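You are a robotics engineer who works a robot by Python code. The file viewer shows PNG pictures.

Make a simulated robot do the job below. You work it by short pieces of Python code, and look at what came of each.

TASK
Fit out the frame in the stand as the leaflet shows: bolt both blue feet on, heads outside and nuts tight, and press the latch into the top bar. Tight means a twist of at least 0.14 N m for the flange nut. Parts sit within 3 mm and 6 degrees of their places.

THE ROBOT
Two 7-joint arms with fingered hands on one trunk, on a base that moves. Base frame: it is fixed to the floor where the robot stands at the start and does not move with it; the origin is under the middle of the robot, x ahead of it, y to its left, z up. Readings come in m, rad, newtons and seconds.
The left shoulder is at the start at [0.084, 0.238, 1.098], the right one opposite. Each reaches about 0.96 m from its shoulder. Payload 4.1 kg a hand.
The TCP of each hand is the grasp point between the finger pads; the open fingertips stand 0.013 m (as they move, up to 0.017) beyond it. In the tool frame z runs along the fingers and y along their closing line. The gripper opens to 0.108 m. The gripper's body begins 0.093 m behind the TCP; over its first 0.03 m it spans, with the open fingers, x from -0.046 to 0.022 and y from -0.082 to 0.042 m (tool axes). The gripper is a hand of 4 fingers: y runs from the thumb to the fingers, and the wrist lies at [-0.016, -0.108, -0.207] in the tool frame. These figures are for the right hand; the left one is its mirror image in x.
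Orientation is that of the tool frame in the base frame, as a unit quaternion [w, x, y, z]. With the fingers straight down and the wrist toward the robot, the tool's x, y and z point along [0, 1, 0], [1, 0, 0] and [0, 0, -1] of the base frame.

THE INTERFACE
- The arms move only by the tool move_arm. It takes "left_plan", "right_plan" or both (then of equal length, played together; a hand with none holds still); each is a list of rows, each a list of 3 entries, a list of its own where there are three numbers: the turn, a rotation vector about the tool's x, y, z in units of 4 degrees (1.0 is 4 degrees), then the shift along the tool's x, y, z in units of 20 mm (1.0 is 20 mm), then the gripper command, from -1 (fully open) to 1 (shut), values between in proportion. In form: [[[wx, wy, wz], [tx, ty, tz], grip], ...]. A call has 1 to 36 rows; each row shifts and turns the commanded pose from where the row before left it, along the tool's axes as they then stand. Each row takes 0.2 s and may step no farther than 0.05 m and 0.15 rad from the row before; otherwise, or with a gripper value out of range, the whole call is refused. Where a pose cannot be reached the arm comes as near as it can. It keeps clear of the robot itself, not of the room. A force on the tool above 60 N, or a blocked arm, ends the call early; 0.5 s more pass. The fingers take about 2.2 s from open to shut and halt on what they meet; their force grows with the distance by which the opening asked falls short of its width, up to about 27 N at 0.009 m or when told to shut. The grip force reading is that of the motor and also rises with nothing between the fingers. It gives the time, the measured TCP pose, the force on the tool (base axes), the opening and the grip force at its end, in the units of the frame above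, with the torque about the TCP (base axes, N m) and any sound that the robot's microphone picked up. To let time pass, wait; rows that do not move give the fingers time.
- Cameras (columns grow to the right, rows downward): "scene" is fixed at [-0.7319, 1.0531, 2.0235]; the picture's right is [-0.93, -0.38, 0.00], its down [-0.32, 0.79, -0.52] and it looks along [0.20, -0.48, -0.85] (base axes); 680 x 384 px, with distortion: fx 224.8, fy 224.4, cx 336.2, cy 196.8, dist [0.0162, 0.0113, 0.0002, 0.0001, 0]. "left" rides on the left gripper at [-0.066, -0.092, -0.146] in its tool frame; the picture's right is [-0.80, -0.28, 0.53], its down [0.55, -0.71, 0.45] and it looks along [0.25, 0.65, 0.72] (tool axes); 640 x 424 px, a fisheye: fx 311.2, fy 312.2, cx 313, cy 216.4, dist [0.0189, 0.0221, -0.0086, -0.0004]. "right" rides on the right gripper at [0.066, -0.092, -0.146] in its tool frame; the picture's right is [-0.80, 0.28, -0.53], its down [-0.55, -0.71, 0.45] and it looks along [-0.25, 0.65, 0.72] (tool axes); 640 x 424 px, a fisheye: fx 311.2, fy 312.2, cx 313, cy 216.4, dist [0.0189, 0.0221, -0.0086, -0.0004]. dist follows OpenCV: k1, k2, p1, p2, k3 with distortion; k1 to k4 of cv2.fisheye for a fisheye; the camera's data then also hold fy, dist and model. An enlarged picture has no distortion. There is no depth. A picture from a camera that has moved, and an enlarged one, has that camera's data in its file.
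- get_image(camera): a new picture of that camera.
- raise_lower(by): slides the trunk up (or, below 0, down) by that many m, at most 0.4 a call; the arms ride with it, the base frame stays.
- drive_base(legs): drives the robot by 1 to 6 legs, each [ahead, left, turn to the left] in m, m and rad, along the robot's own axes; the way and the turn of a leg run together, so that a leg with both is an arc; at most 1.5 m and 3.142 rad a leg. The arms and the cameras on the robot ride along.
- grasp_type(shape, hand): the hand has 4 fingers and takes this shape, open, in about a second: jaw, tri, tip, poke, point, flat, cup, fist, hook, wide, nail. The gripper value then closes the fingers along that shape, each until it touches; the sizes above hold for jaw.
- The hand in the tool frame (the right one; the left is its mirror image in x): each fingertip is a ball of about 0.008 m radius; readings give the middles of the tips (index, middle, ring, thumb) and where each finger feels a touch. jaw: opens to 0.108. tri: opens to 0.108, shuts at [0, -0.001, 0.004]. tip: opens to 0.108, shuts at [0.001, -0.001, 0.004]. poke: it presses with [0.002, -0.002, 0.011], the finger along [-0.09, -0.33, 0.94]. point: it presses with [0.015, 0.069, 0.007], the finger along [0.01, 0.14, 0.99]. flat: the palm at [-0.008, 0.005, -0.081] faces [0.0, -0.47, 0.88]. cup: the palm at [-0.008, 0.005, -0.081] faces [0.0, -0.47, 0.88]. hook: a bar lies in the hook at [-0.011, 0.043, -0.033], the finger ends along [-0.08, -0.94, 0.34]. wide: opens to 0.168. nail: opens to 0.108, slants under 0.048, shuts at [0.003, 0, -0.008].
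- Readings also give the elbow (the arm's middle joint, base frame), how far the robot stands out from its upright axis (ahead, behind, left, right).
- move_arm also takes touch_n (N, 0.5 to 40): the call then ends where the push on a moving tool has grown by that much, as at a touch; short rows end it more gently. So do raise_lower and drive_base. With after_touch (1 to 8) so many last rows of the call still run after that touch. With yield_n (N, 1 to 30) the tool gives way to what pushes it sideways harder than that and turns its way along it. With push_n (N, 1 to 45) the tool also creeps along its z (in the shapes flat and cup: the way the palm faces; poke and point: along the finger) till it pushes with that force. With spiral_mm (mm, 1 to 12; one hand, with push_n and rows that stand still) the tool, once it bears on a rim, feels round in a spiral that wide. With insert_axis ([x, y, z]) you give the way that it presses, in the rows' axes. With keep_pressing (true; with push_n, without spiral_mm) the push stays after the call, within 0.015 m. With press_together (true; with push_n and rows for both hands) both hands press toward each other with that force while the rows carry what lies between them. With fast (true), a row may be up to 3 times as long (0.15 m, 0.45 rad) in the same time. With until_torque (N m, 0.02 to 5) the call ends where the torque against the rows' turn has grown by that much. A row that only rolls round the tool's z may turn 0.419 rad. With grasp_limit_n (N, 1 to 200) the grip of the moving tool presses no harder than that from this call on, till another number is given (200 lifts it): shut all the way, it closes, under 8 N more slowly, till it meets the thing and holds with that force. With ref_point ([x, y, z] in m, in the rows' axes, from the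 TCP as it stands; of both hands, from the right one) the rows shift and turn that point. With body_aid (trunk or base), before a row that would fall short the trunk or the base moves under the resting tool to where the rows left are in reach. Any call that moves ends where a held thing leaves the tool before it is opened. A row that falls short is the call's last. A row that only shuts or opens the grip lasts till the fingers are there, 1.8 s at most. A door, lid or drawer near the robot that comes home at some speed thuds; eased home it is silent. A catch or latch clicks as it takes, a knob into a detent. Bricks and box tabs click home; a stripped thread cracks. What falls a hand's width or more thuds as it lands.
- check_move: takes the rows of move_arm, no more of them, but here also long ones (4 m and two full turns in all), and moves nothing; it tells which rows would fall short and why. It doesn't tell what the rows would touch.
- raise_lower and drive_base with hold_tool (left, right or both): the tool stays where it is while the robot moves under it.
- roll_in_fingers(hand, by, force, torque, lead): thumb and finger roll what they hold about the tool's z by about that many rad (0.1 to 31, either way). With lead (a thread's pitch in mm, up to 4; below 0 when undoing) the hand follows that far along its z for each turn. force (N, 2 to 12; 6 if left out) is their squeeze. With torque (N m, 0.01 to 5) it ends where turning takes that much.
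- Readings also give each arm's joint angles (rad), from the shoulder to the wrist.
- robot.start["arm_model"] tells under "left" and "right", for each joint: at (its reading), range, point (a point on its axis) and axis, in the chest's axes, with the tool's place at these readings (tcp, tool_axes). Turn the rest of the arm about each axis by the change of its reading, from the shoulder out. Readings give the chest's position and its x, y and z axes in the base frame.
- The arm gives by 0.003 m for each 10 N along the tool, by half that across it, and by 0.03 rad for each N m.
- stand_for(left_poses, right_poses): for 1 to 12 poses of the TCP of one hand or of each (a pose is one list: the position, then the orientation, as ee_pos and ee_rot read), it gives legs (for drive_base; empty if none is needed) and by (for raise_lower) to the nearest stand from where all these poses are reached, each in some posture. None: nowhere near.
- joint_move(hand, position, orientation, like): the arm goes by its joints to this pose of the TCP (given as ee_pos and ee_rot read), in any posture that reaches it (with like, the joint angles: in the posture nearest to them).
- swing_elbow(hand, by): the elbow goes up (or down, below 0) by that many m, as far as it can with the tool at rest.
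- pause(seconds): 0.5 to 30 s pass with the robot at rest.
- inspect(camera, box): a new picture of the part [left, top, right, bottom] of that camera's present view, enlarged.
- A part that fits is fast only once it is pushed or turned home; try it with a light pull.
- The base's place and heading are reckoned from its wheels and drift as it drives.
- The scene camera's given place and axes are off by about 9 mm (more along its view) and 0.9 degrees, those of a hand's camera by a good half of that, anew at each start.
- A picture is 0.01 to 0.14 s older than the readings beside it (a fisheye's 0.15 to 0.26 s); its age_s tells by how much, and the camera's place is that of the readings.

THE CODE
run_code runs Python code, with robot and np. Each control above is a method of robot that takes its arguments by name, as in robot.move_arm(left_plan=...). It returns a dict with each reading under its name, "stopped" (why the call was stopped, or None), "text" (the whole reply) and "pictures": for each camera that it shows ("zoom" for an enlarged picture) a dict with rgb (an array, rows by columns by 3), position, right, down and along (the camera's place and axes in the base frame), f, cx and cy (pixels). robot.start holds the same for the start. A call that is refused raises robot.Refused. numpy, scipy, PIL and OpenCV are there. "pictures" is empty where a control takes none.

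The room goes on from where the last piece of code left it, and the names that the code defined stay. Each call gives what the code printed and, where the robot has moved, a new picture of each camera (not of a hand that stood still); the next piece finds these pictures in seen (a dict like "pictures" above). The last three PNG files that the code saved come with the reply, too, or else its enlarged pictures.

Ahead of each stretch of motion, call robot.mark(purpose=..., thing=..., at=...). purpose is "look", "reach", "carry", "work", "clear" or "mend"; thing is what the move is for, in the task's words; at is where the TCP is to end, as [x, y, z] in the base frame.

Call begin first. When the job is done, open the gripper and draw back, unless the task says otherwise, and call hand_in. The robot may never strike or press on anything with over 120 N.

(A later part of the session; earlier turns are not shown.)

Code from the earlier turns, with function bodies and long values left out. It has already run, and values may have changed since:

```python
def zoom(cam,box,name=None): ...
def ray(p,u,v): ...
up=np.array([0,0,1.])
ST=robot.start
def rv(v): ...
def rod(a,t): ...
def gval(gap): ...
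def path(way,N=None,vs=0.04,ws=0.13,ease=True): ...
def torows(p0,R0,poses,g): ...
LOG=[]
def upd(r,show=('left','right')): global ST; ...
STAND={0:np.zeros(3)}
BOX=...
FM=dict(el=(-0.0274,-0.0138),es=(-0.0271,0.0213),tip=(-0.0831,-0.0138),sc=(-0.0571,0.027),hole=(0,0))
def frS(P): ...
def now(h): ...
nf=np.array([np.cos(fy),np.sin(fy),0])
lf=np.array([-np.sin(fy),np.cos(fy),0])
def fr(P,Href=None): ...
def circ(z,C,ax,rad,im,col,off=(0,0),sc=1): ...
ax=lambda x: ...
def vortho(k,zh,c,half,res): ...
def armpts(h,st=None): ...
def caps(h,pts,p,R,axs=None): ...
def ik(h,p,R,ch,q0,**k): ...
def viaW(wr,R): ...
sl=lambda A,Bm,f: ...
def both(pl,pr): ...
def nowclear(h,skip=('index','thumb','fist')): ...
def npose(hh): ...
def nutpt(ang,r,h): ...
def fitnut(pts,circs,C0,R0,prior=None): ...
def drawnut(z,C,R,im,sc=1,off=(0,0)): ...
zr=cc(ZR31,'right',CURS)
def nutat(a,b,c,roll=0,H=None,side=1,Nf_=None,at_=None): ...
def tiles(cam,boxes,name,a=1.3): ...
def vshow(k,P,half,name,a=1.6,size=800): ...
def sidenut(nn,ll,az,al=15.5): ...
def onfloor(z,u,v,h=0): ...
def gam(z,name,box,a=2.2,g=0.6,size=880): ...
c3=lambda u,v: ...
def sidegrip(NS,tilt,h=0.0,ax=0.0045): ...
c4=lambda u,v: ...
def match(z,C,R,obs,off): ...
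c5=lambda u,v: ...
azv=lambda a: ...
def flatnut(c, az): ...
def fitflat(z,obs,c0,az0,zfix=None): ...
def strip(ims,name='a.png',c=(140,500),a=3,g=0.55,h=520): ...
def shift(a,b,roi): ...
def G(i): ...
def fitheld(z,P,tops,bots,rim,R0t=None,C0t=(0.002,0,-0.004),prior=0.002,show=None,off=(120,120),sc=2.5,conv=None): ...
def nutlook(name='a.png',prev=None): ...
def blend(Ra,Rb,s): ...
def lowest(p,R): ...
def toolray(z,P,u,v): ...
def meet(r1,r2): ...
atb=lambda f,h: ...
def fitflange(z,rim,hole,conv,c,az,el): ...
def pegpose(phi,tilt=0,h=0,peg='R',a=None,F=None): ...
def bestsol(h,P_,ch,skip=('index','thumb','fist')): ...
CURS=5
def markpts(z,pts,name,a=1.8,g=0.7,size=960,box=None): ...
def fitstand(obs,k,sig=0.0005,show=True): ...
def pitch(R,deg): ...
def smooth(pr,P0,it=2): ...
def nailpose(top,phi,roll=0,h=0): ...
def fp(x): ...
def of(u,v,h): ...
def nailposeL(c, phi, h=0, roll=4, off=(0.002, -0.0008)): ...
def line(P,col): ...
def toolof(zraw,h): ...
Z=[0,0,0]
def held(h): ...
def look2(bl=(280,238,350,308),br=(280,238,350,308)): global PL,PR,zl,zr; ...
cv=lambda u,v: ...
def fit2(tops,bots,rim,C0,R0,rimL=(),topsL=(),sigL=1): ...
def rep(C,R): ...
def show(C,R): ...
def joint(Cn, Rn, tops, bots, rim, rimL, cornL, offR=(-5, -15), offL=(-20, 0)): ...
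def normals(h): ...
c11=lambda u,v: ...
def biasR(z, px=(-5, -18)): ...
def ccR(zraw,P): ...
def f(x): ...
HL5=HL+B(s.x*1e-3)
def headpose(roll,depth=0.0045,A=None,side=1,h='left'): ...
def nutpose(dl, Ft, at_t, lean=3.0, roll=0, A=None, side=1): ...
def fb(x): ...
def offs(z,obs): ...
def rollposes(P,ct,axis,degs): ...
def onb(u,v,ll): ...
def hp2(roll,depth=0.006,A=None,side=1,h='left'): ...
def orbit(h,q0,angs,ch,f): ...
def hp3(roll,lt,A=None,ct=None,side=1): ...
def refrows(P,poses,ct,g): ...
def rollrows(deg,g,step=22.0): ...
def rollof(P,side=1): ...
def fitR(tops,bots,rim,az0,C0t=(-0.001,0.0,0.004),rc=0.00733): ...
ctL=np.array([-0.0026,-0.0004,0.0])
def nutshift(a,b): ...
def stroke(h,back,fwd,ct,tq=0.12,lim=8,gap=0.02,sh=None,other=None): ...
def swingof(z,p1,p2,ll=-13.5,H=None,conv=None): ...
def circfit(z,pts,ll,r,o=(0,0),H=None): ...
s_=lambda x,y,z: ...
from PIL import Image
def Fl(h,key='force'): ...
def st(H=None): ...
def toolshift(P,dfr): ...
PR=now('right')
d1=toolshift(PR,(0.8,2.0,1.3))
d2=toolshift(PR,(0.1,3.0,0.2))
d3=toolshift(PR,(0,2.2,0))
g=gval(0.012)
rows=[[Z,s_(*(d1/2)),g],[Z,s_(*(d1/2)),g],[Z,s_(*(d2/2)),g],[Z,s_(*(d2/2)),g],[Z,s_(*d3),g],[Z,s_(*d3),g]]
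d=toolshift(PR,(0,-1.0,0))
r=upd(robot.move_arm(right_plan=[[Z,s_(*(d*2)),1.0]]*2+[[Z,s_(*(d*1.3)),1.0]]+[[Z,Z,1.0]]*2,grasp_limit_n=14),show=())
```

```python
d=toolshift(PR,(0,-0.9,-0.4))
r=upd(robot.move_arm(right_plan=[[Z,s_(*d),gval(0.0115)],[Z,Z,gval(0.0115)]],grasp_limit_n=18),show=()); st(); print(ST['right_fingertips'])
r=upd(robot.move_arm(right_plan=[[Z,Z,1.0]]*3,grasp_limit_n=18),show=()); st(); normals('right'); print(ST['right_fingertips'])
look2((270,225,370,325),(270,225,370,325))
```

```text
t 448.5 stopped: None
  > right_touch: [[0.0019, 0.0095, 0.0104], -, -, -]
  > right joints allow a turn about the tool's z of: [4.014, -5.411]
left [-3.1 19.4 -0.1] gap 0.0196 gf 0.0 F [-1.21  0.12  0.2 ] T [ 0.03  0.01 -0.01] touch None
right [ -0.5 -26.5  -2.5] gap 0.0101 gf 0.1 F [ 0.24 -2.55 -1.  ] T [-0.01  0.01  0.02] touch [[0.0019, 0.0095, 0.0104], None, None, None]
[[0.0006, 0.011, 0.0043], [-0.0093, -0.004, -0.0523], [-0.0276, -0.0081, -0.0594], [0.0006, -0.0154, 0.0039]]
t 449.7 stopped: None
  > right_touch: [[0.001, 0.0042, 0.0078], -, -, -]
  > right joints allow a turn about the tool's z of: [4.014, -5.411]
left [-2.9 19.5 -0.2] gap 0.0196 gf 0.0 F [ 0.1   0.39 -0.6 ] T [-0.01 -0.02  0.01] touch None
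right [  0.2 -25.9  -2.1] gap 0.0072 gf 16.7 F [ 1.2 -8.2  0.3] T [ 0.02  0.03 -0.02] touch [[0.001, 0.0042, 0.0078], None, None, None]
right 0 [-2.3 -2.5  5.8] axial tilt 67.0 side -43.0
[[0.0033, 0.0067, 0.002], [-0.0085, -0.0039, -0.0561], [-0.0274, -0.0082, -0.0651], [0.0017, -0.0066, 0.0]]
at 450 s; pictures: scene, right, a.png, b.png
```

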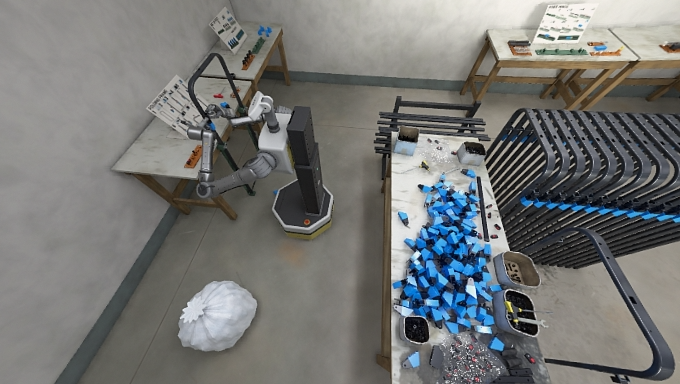

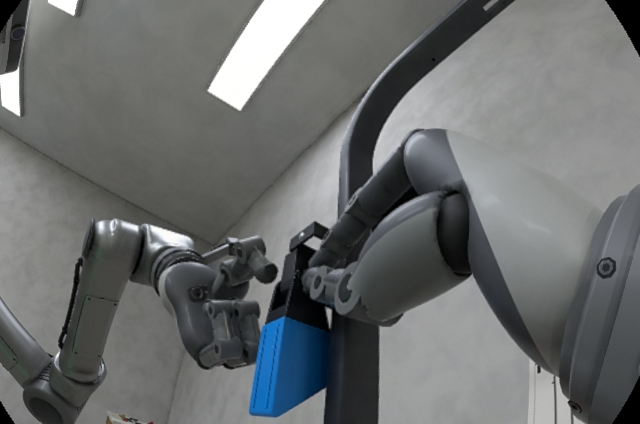

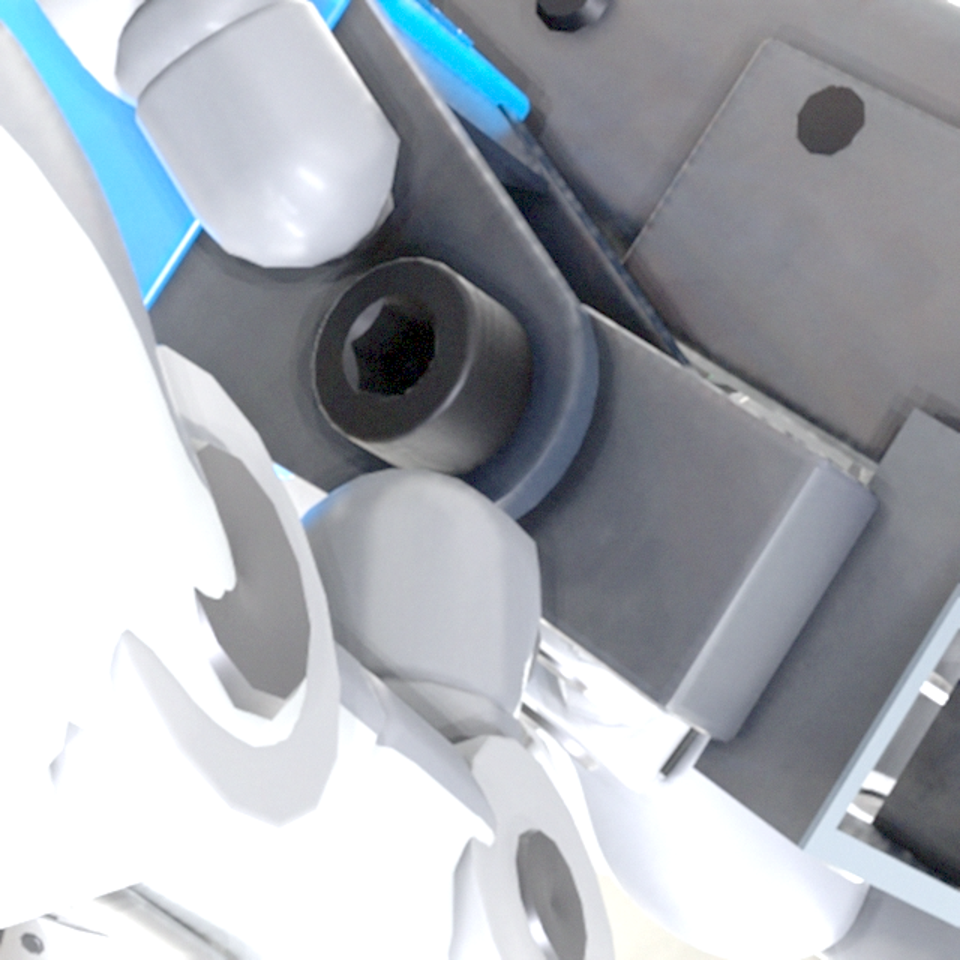

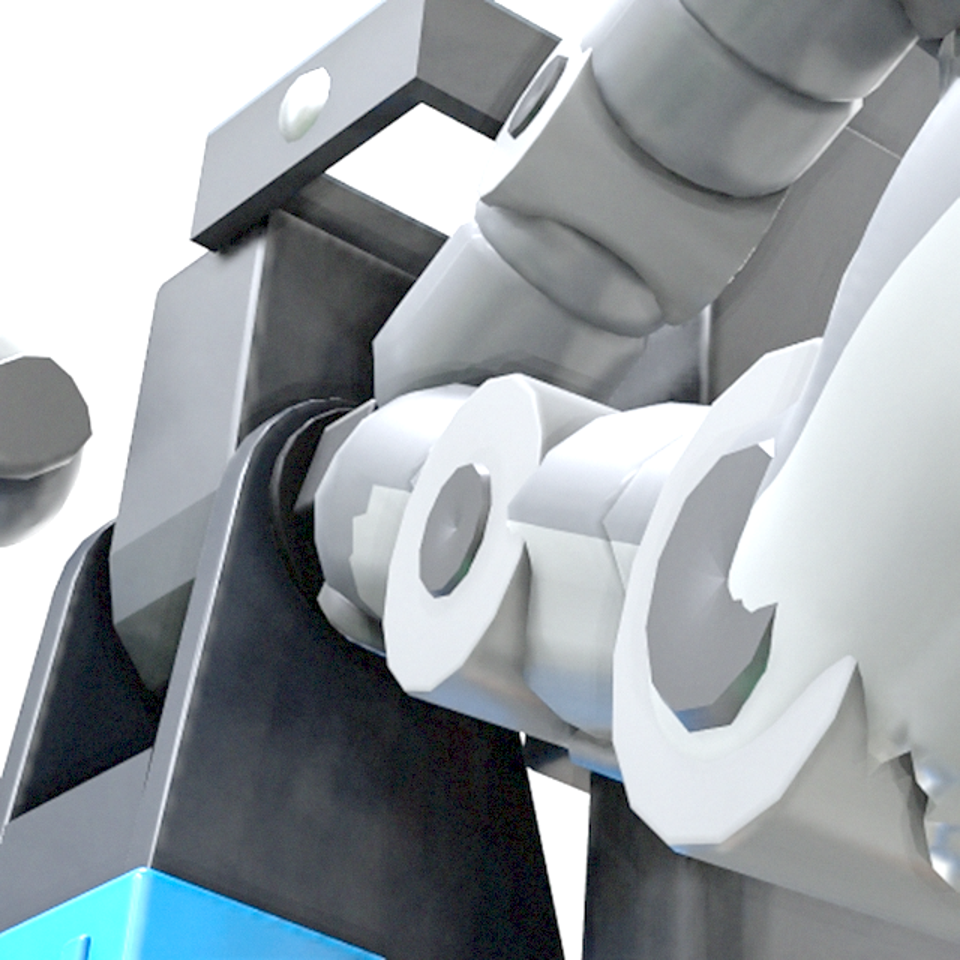

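```python
PL=now('left'); PR=now('right')
robot.mark(purpose='work',thing='bolt',at=ST['left_ee_pos'])
dl=toolshift(PL,(2.0,1.6,-1.7)); dr=toolshift(PR,(0,-6,0))
r=upd(robot.move_arm(left_plan=[[Z,s_(*(dl/2)),gval(0.02)],[Z,s_(*(dl/2)),gval(0.012)],[Z,Z,1.0],[Z,Z,1.0]],right_plan=[[Z,s_(*(dr/2)),gval(0.004)]]*2+[[Z,Z,gval(0.004)]]*2,grasp_limit_n=200),show=()); st()
look2((270,225,370,325),(270,225,370,325)); z0=zoom('right',(225,215,345,425)); gam(z0,'c.png',[0,0,z0['rgb'].shape[1],z0['rgb'].shape[0]],a=2.5,g=0.55,size=960) if False else Image.fromarray(z0['rgb']).save('c.png')
```

```text
t 451.4 stopped: stopped in row 3 (right hand): the held thing left the tool; the commanded pose is now the measured one
  > left_touch: [[-0.0032, 0.003, -0.0021], -, -, -]
  > left joints allow a turn about the tool's z of: [6.283, -0.524]
  > right joints allow a turn about the tool's z of: [4.014, -5.411]
  > stopped in row 3 (right hand): the held thing left the tool; the commanded pose is now the measured one
left [-0.1 22.8 -2.5] gap 0.0 gf 6.2 F [ 0.94  0.78 -0.3 ] T [ 0.02 -0.01  0.  ] touch [[-0.0032, 0.003, -0.0021], None, None, None]
right [ -1.2 -30.2  -1.8] gap 0.0039 gf 0.1 F [-0.46 -0.19  0.  ] T [-0.05  0.01  0.02] touch None
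Traceback (most recent call last):
  File "code280", line 6, in <module>
    look2((270,225,370,325),(270,225,370,325)); z0=zoom('right',(225,215,345,425)); gam(z0,'c.png',[0,0,z0['rgb'].shape[1],z0['rgb'].shape[0]],a=2.5,g=0.55,size=960) if False else Image.fromarray(z0['rgb']).save('c.png')
                                                   ~~~~^^^^^^^^^^^^^^^^^^^^^^^^^^^
  File "code2", line 4, in zoom
    r=robot.inspect(camera=cam,box=[int(b) for b in box])
Refused: 425 is not a number from 0 to 424
at 451 s; pictures: scene, right, left, a.png, b.png
```

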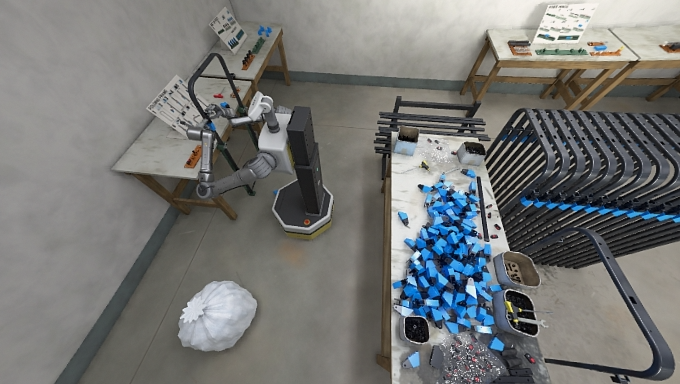

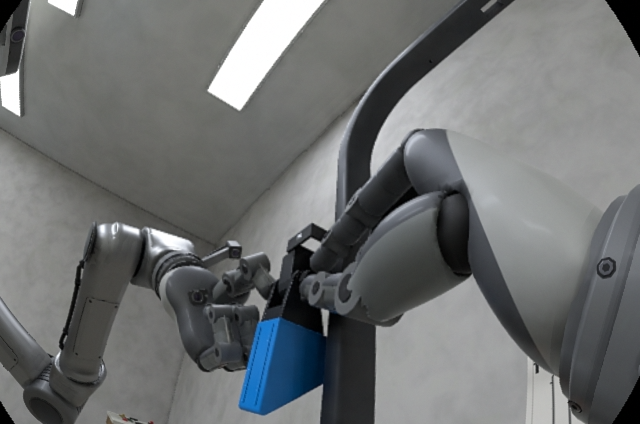

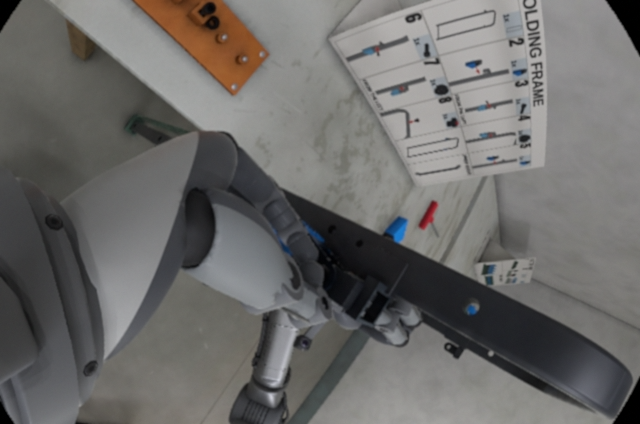

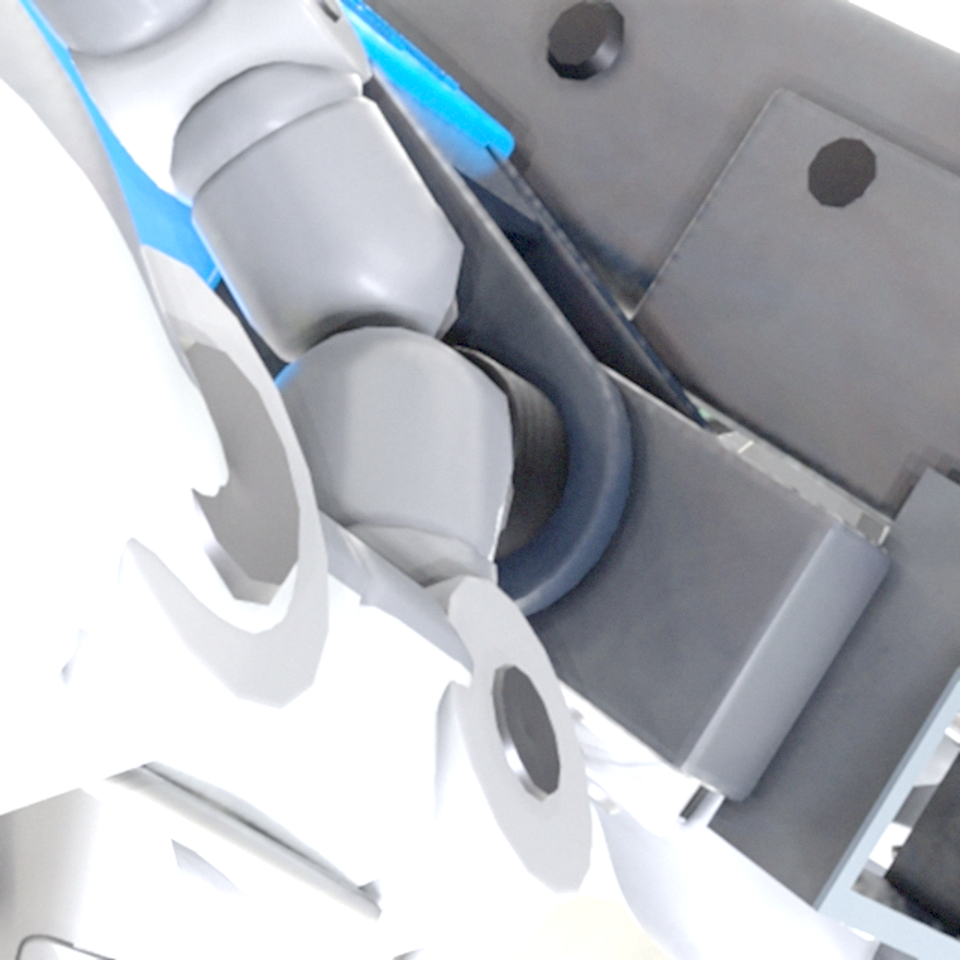

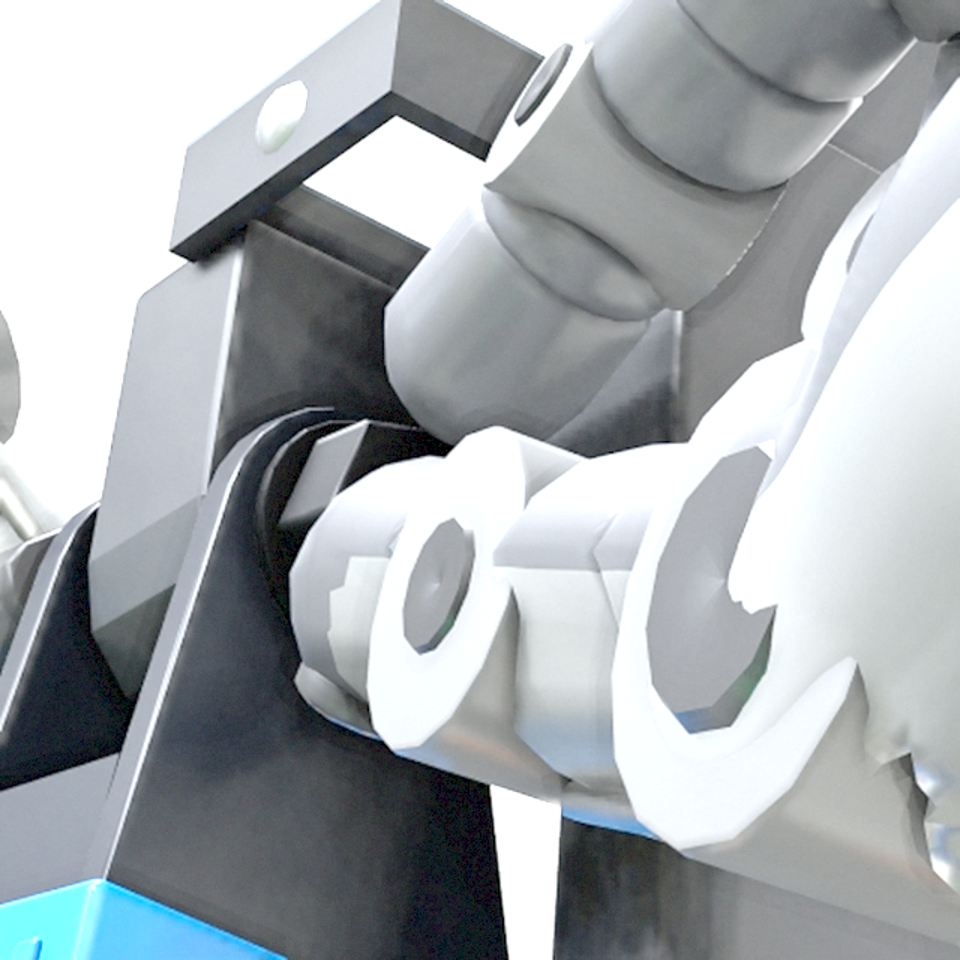

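```python
PL=now('left'); print(fr(PL[0],HL5))
dl=toolshift(PL,(-1.2,-2.6,0.0))
r=upd(robot.move_arm(left_plan=[[Z,Z,gval(0.014)],[Z,s_(*dl),gval(0.014)],[Z,Z,1.0],[Z,Z,1.0]],grasp_limit_n=200),show=()); st()
zq0=zoom('right',(215,215,345,424)); look2((270,225,370,325),(270,225,370,325)); zr0=zr
if LOG[-1].get('left_touch') and ST['left_finger_gap']>0.0005:
    r=upd(robot.move_arm(left_plan=rollrows(25,1.0,13)+[[Z,Z,1.0]],ref_point=list(ctL),until_torque=0.15),show=()); st()
zq1=zoom('right',(215,215,345,424)); look2((270,225,370,325),(270,225,370,325))
Image.fromarray(np.hstack([zq0['rgb'],zq1['rgb']])).save('c.png')
```

```text
[ 0.1 22.3 -1.9]
t 453.8 stopped: None
  > left_touch: [[-0.0025, 0.0075, 0.0006], -, -, [-0.0017, -0.0053, 0.0]]
  > right_touch: [[0.0022, 0.0068, 0.0111], -, -, [0.0014, -0.006, 0.0091]]
  > left joints allow a turn about the tool's z of: [6.283, -0.698]
left [-1.  19.7 -2.2] gap 0.0029 gf 9.7 F [-0.45  1.78  0.2 ] T [0.01 0.01 0.01] touch [[-0.0025, 0.0075, 0.0006], None, None, [-0.0017, -0.0053, 0.0]]
right [ -1.4 -30.4  -1.8] gap 0.0039 gf 0.1 F [ 0.06 -0.95 -0.3 ] T [ 0.03 -0.02 -0.01] touch [[0.0022, 0.0068, 0.0111], None, None, [0.0014, -0.006, 0.0091]]
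t 455.2 stopped: None
  > left_touch: [[-0.0029, 0.0073, -0.0007], -, -, [-0.0022, -0.0058, -0.0006]]
  > right_touch: [[0.0007, 0.0068, 0.0109], -, -, [0.001, -0.0066, 0.0096]]
  > left joints allow a turn about the tool's z of: [6.283, -0.873]
left [-1.2 20.5 -2.4] gap 0.0024 gf 21.4 F [-0.83  2.3   1.9 ] T [-0.    0.02  0.02] touch [[-0.0029, 0.0073, -0.0007], None, None, [-0.0022, -0.0058, -0.0006]]
right [ -1.3 -30.2  -1.9] gap 0.0031 gf 0.1 F [ 0.86 -1.79 -0.8 ] T [-0.   -0.01  0.  ] touch [[0.0007, 0.0068, 0.0109], None, None, [0.001, -0.0066, 0.0096]]
at 455 s; pictures: scene, left, a.png, b.png, c.png
```

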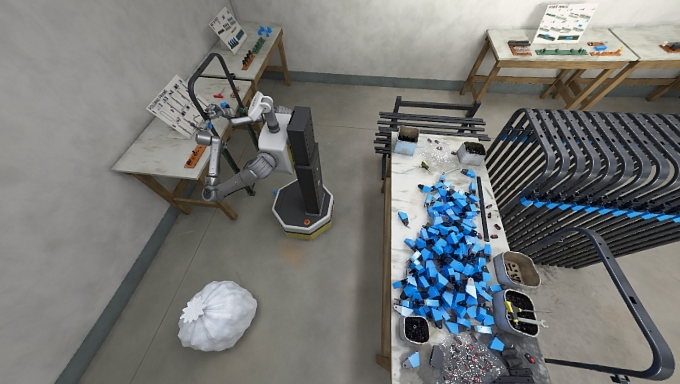

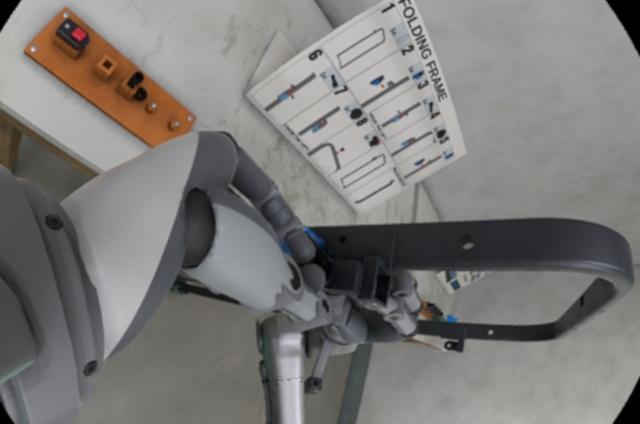

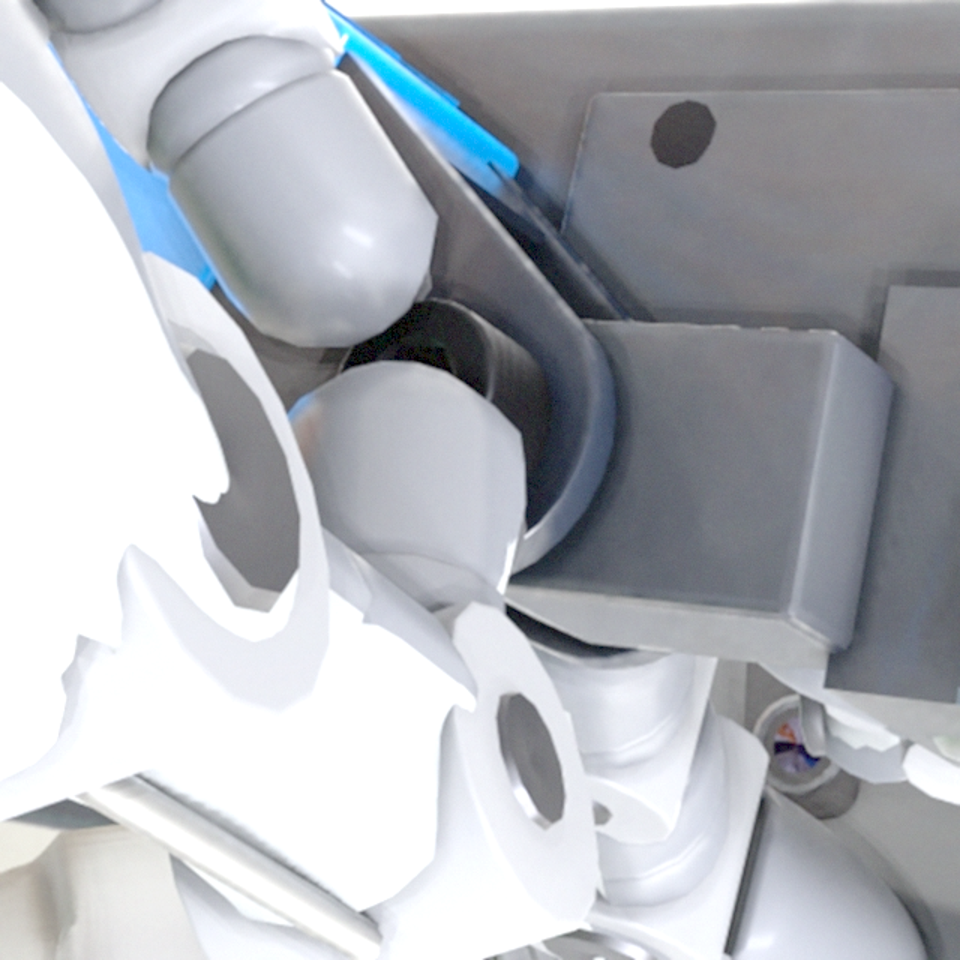

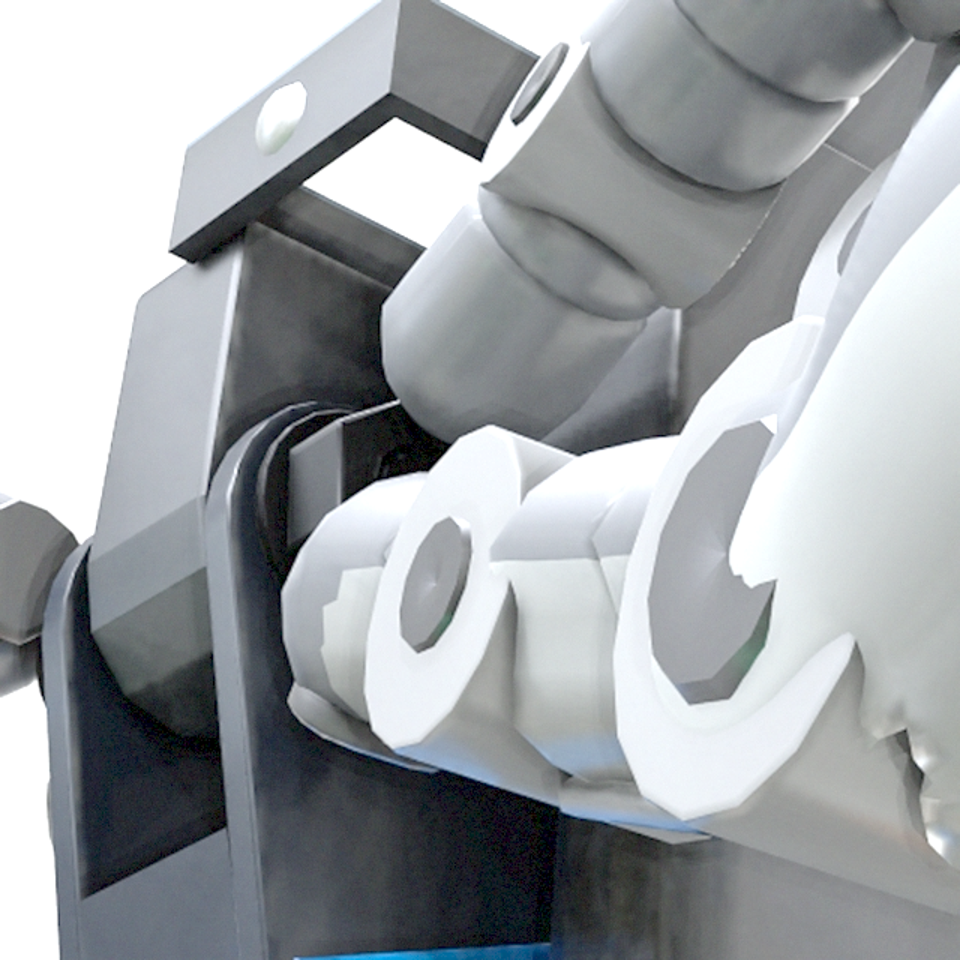

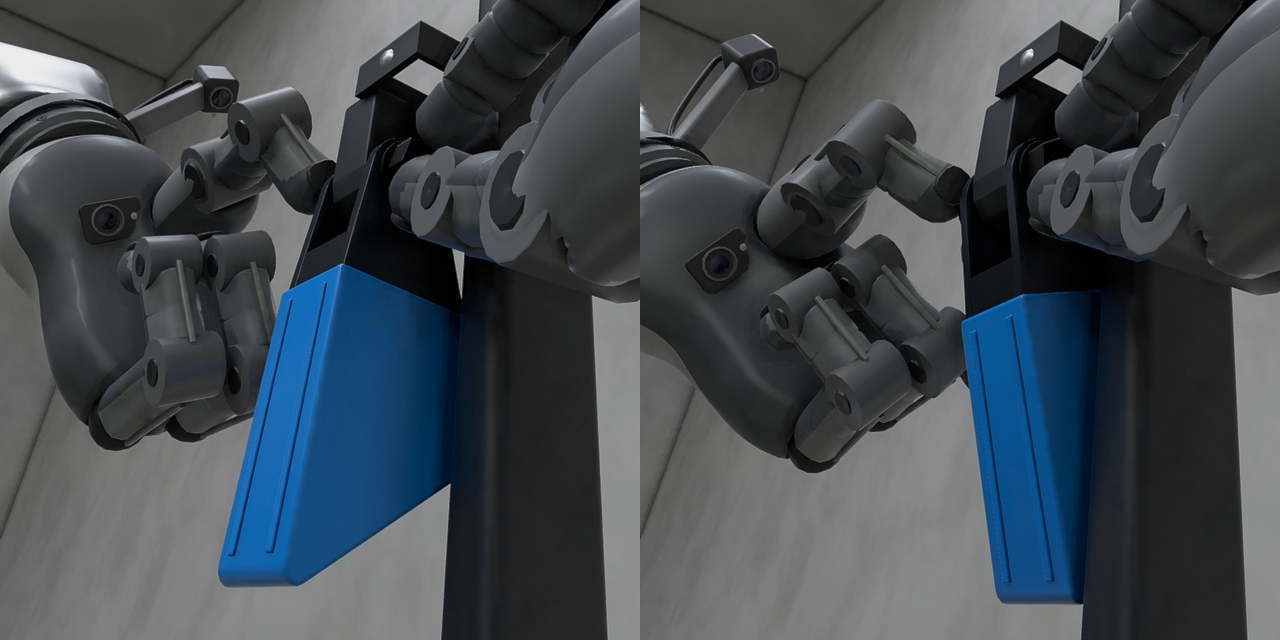

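```python
print(FM); print(BOX)
print(ST['right_fingertips'], rollof(now('left')))
```

```text
{'el': (-0.0274, -0.0138), 'es': (-0.0271, 0.0213), 'tip': (-0.0831, -0.0138), 'sc': (-0.0571, 0.027), 'hole': (0, 0)}
{'legL': ([0.607, 0.0165, 0], [0.647, 0.0345, 1.17]), 'legR': ([0.604, -0.441, 0], [0.644, -0.423, 1.17]), 'top': ([0.609, -0.4, 1.198], [0.649, -0.01, 1.219]), 'cL': ([0.609, -0.03, 1.13], [0.649, 0.025, 1.205]), 'cR': ([0.609, -0.436, 1.13], [0.649, -0.38, 1.205]), 'loopL': ([0.581, 0.019, 1.018], [0.61, 0.049, 1.028]), 'loopR': ([0.578, -0.456, 1.018], [0.607, -0.426, 1.029]), 'table': ([0.662, -0.8, 0.66], [1.3, 0.385, 0.762]), 'table2': ([0.66, -2.0, 0.66], [1.3, -0.84, 0.762]), 'clampL': ([0.58, -0.005, 0.7], [0.67, 0.056, 0.74]), 'clampR': ([0.58, -0.467, 0.7], [0.67, -0.405, 0.74]), 'leaf1': ([0.875, -0.39, 0.76], [1.05, 0.04, 0.86]), 'leaf2': ([0.92, -0.39, 0.86], [1.05, 0.04, 0.96]), 'leaf3': ([0.96, -0.39, 0.96], [1.08, 0.04, 1.06]), 'footL': ([0.578, 0.036, 0.91], [0.622, 0.063, 1.02]), 'headL': ([0.586, 0.028, 0.989], [0.6, 0.07, 1.003]), 'tleg1': ([0.682, -0.735, 0], [0.74, -0.68, 0.7]), 'tleg2': ([0.6815, -0.925, 0], [0.738, -0.87, 0.7]), 'floor': ([-1, -3, -0.1], [2, 2, 0.0]), 'stray': ([0.32, -0.06, 0], [0.42, 0.04, 0.03]), 'standR': ([0.59, -0.46, 0], [0.68, -0.4, 0.7]), 'standL': ([0.6, 0.0, 0], [0.68, 0.042, 0.7]), 'sockB': ([0.733, 0.175, 0.76], [0.753, 0.196, 0.808]), 'latch': ([0.725, 0.24, 0.76], [0.76, 0.29, 0.81]), 'tleg0': ([0.685, 0.29, 0], [0.745, 0.352, 0.7])}
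[[0.0017, 0.0103, 0.0054], [-0.0088, -0.0034, -0.0513], [-0.0275, -0.0073, -0.0602], [0.0017, -0.0105, 0.0032]] -34.96905397723299
at 455 s; pictures: none, as the robot has not moved
```

```python
PL=now('left'); PR=now('right')
Fm=np.stack([nf,lf,up],1)
tgt=HL5+Fm@np.array([-0.002,-0.030,-0.056])
robot.mark(purpose='reach',thing='blue foot',at=(np.array(ST['right_ee_pos'])+np.array([0,0.005,-0.055])).tolist())
pr=path([PR,(PR[0]-0.003*lf-0.004*up,PR[1]),(tgt-0.002*lf+0.01*up,PR[1]),(tgt,PR[1])],N=5)
pl=rollposes(PL,np.array(ctL),PL[1][:,2],-np.array([2.5,8,14,19,21]))
r=upd(robot.move_arm(left_plan=torows(*PL,pl,1.0),right_plan=torows(*PR,pr,gval(0.004))),show=()); st()
PR=now('right'); print(fr(PR[0],HL5))
zq0=zoom('right',(215,150,385,400)); Image.fromarray(zq0['rgb']).save('c.png')
```

```text
t 456.7 stopped: None
  > left_touch: [[-0.0052, 0.0069, 0.0009], -, -, [-0.002, -0.0066, -0.0006]]
  > left joints allow a turn about the tool's z of: [6.283, -0.524]
  > right joints allow a turn about the tool's z of: [4.189, -5.236]
left [-1.2 19.8 -0.3] gap 0.0018 gf 13.5 F [-0.06  0.53  0.2 ] T [0.01 0.02 0.  ] touch [[-0.0052, 0.0069, 0.0009], None, None, [-0.002, -0.0066, -0.0006]]
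right [ -1.6 -30.  -55.2] gap 0.0028 gf 0.1 F [-0.17  0.15  0.8 ] T [-0.02  0.03 -0.02] touch None
[ -2.8 -29.8 -55.3]
at 457 s; pictures: scene, right, left, c.png
```

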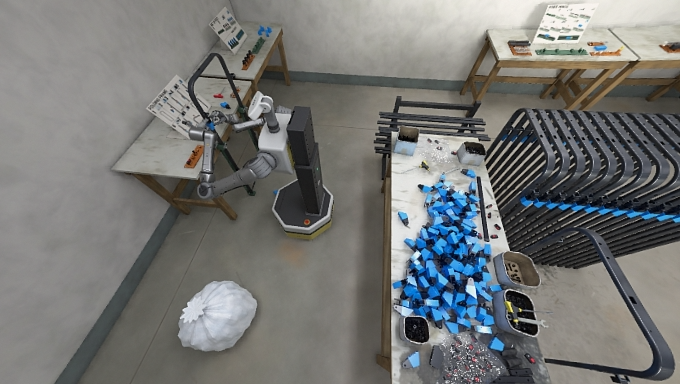

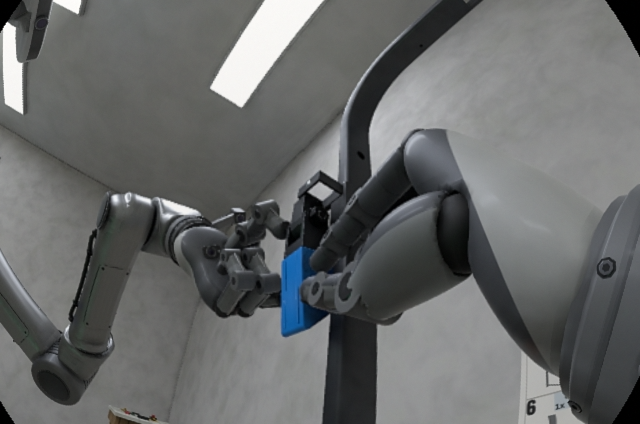

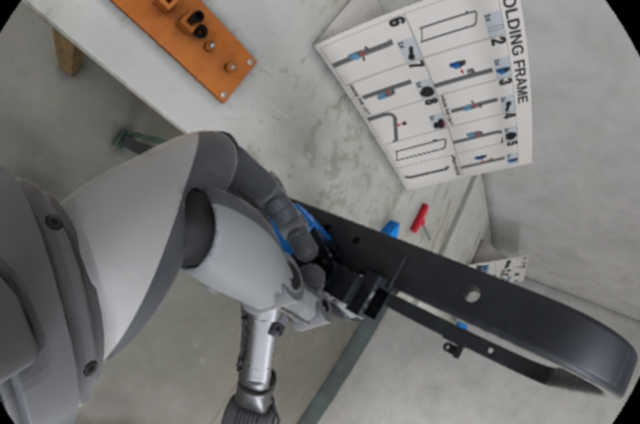

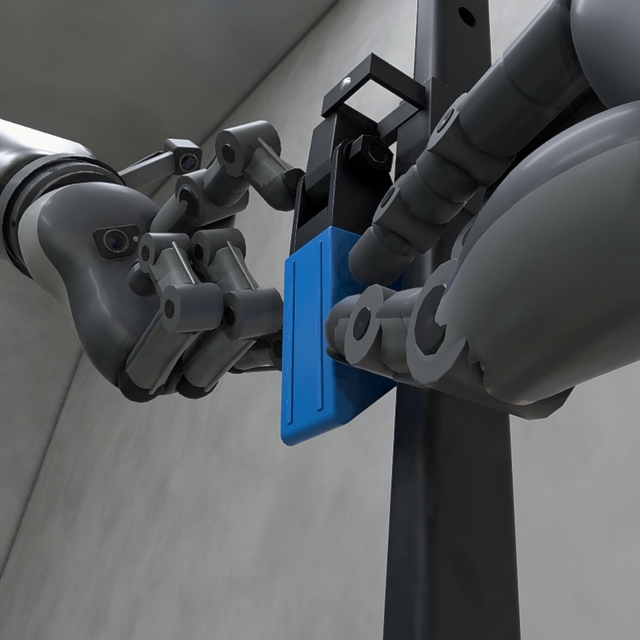

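```python
zq=zoom('right',(265,165,375,345)); print(zq['rgb'].shape)
im=Image.fromarray((255*np.clip(zq['rgb']/255*2.0,0,1)**0.7).astype('uint8')); im=im.resize((im.width*3//2,im.height*3//2),Image.LANCZOS); im.save('c.png')
```

```text
(640, 640, 3)
at 457 s; pictures: c.png
```

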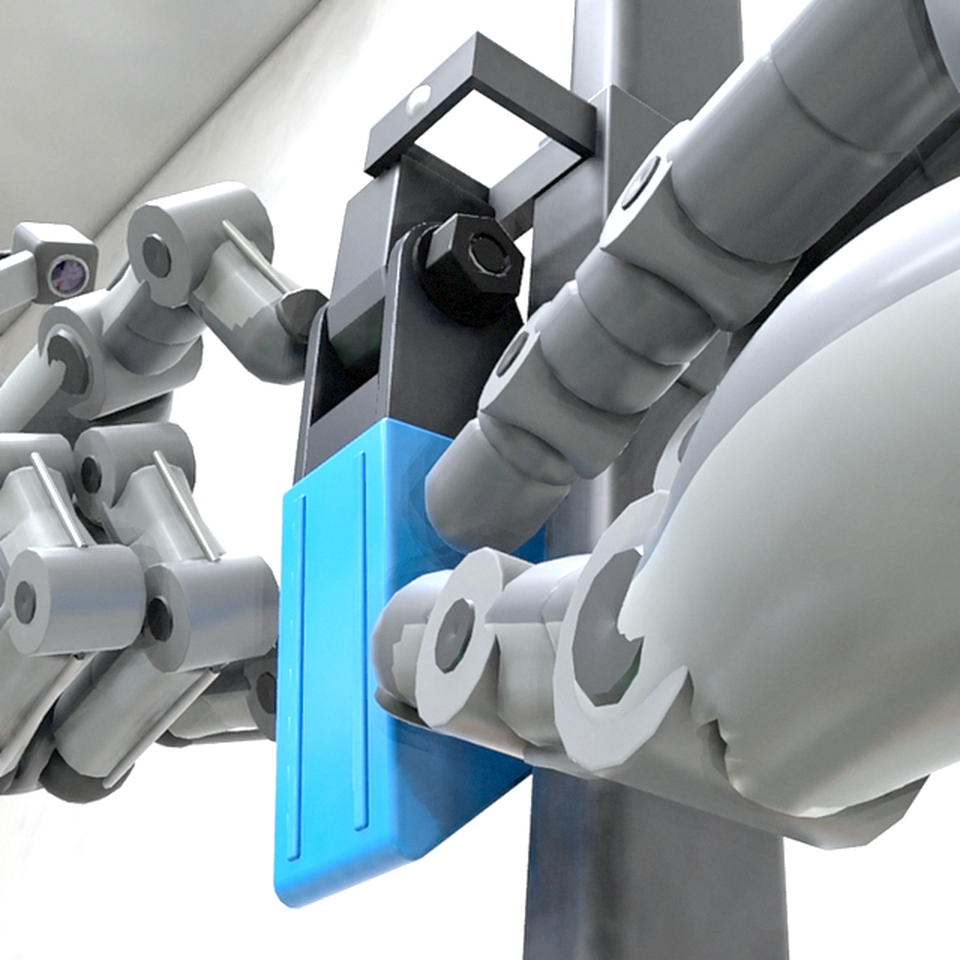

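```python
zc=ccR(zq,PR)
print(swingof(zc,(366,452),(361,828),ll=-7), swingof(zc,(302,496),(293,858),ll=7))
print('leg',swingof(zc,(533,770),(523,958),ll=-15))
robot.mark(purpose='work',thing='blue foot',at=ST['right_ee_pos'])
d=toolshift(PR,(0.1,1,0))
r=upd(robot.move_arm(right_plan=[[Z,s_(*(d*3)),gval(0.004)]]+[[Z,s_(*(d*2)),gval(0.004)]]*7,touch_n=8),show=()); st()
def lookq(name='c.png',box=(265,165,375,345),h='right'):
    global zq
    zq=zoom(h,box); im=Image.fromarray((255*np.clip(zq['rgb']/255*2.0,0,1)**0.7).astype('uint8')); im.resize((960,960),Image.LANCZOS).save(name)
lookq(); zl=zoom('left',(270,225,370,325)); gam(zl,'a.png',[0,0,640,640],a=2.5,g=0.55,size=960)
```

```text
[ -9.1  -7.  -32.1] [ -2.6  -7.  -81. ]
[-10.    7.  -33.2] [ -2.9   7.  -81.3]
7.55183356050277 8.42153418887879
[ 15.9 -15.  -70.3] [ 16.  -15.  -92.2]
leg 0.025625571957058363
t 458.9 stopped: stopped in row 8 (right hand): the force on the tool changed by as much as was asked; the commanded pose now lies on the row's line, as far along as the tool got
  > left_touch: [[-0.0043, 0.0059, -0.0001], -, -, [-0.0024, -0.0069, 0.0001]]
  > right_touch: [[0.0039, 0.012, 0.0133], -, -, -]
  > right joints allow a turn about the tool's z of: [4.189, -5.236]
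  > stopped in row 8 (right hand): the force on the tool changed by as much as was asked; the commanded pose now lies on the row's line, as far along as the tool got
left [-2.1 20.6 -0.3] gap 0.0018 gf 26.8 F [-0.55  0.67  0.8 ] T [0.01 0.05 0.02] touch [[-0.0043, 0.0059, -0.0001], None, None, [-0.0024, -0.0069, 0.0001]]
right [ -0.4 -19.2 -55.7] gap 0.0034 gf 0.1 F [ 0.09 -2.72  0.2 ] T [ 0.01 -0.01  0.02] touch [[0.0039, 0.012, 0.0133], None, None, None]
at 459 s; pictures: scene, right, c.png, a.png
```

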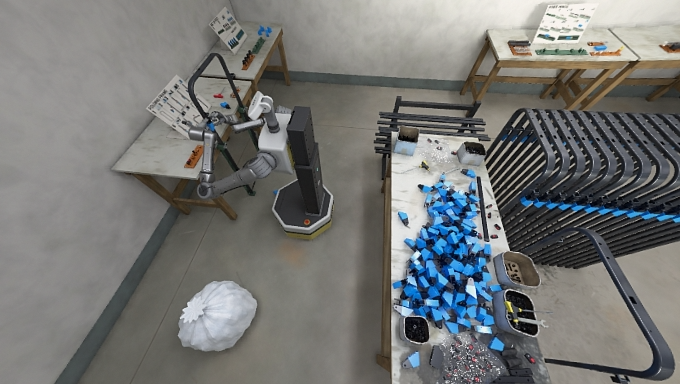

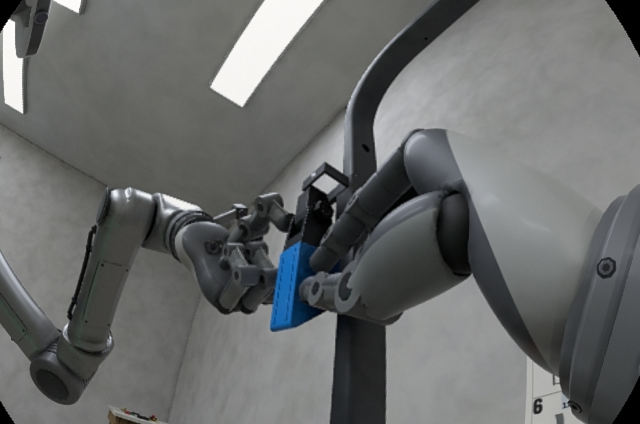

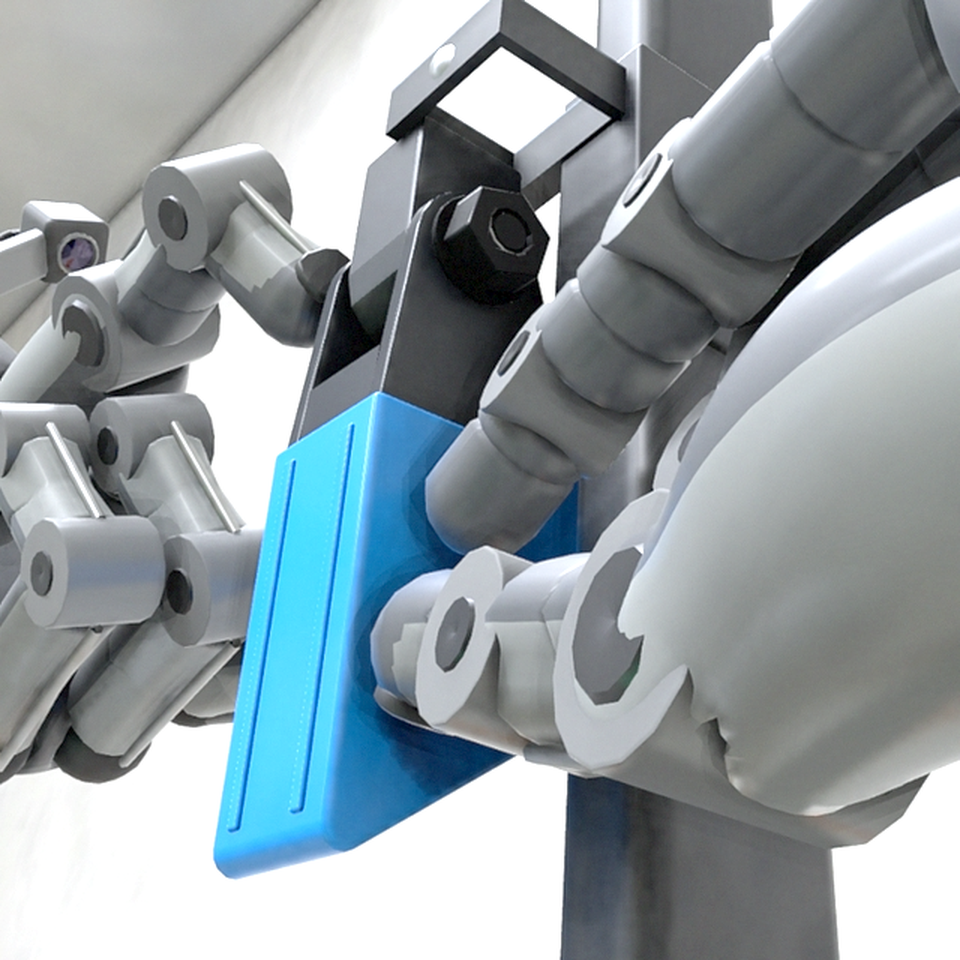

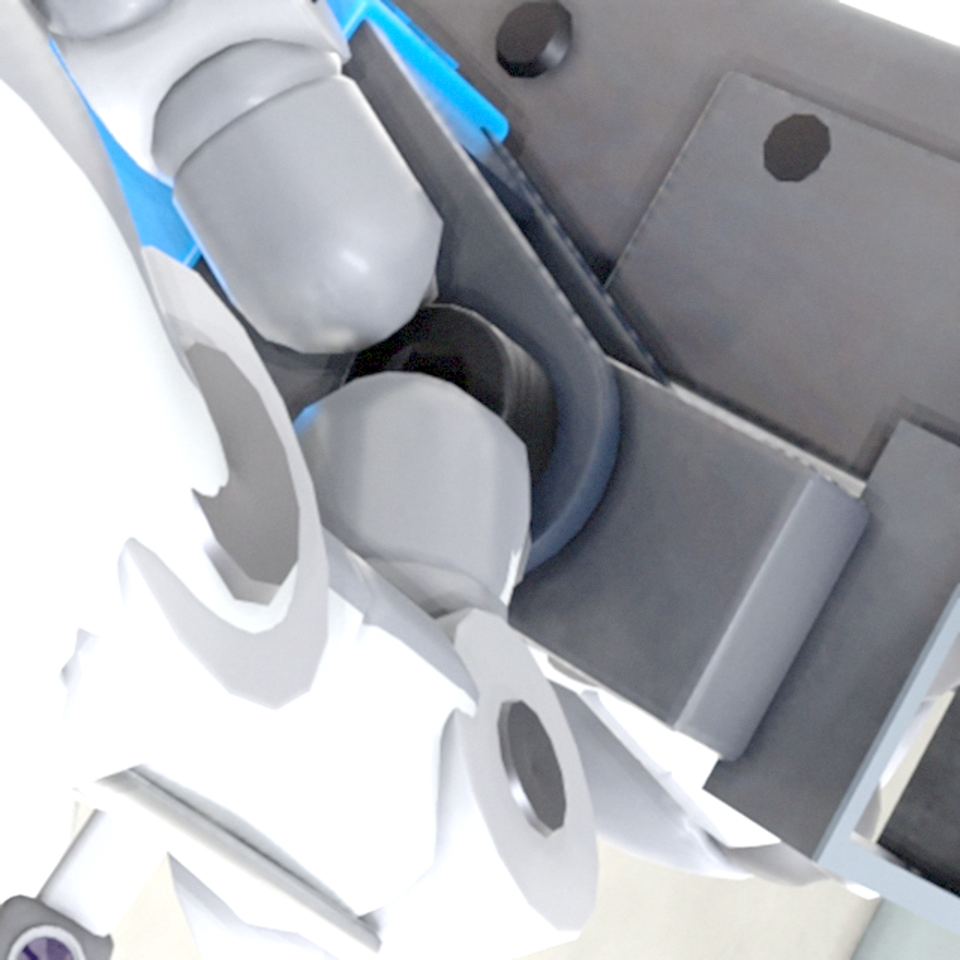

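```python
from scipy.optimize import least_squares
def attit(z,lines,conv=None):
    conv=conv or cv; N=[]
    for ax,p1,p2 in lines:
        d1=ray(z,*conv(*p1))[1]; d2=ray(z,*conv(*p2))[1]; m=np.cross(d1,d2); N.append((ax,m))
    Fm=np.stack([nf,lf,up],1)
    f=lambda w:[1000*m@(Fm@rv(w))[:,ax] for ax,m in N]
    s=least_squares(f,np.zeros(3)); w=np.degrees(s.x)
    print('swing(+ to leg) %.1f  tilt about n %.1f  yaw %.1f'%(-w[1],w[0],w[2]),'res',s.fun.round(2)); return w
attit(zc,[(2,(366,452),(361,828)),(2,(302,496),(293,858)),(1,(386,418),(284,493)),(1,(366,452),(302,496)),(1,(361,828),(293,858)),(0,(386,418),(458,440))])
PR=now('right'); zc2=ccR(zq,PR)
attit(zc2,[(2,(351,424),(297,813)),(2,(292,460),(233,830)),(1,(379,392),(278,455)),(1,(351,424),(292,460)),(1,(297,813),(233,830)),(0,(379,392),(463,424))])
attit(zc2,[(2,(567,778),(561,958)),(2,(832,850),(838,958)),(1,(500,47),(388,138)),(0,(502,47),(612,120))])
```

```text
swing(+ to leg) 8.8  tilt about n 1.4  yaw -2.3 res [ 1.24 -1.29  0.19 -0.57  0.53 -0.06]
swing(+ to leg) 4.6  tilt about n 7.3  yaw -2.6 res [-0.13  0.13  0.   -0.   -0.02  0.01]
swing(+ to leg) 1.3  tilt about n 1.4  yaw 1.9 res [-0.35  0.59  0.07 -0.09]
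at 459 s; pictures: none, as the robot has not moved
```

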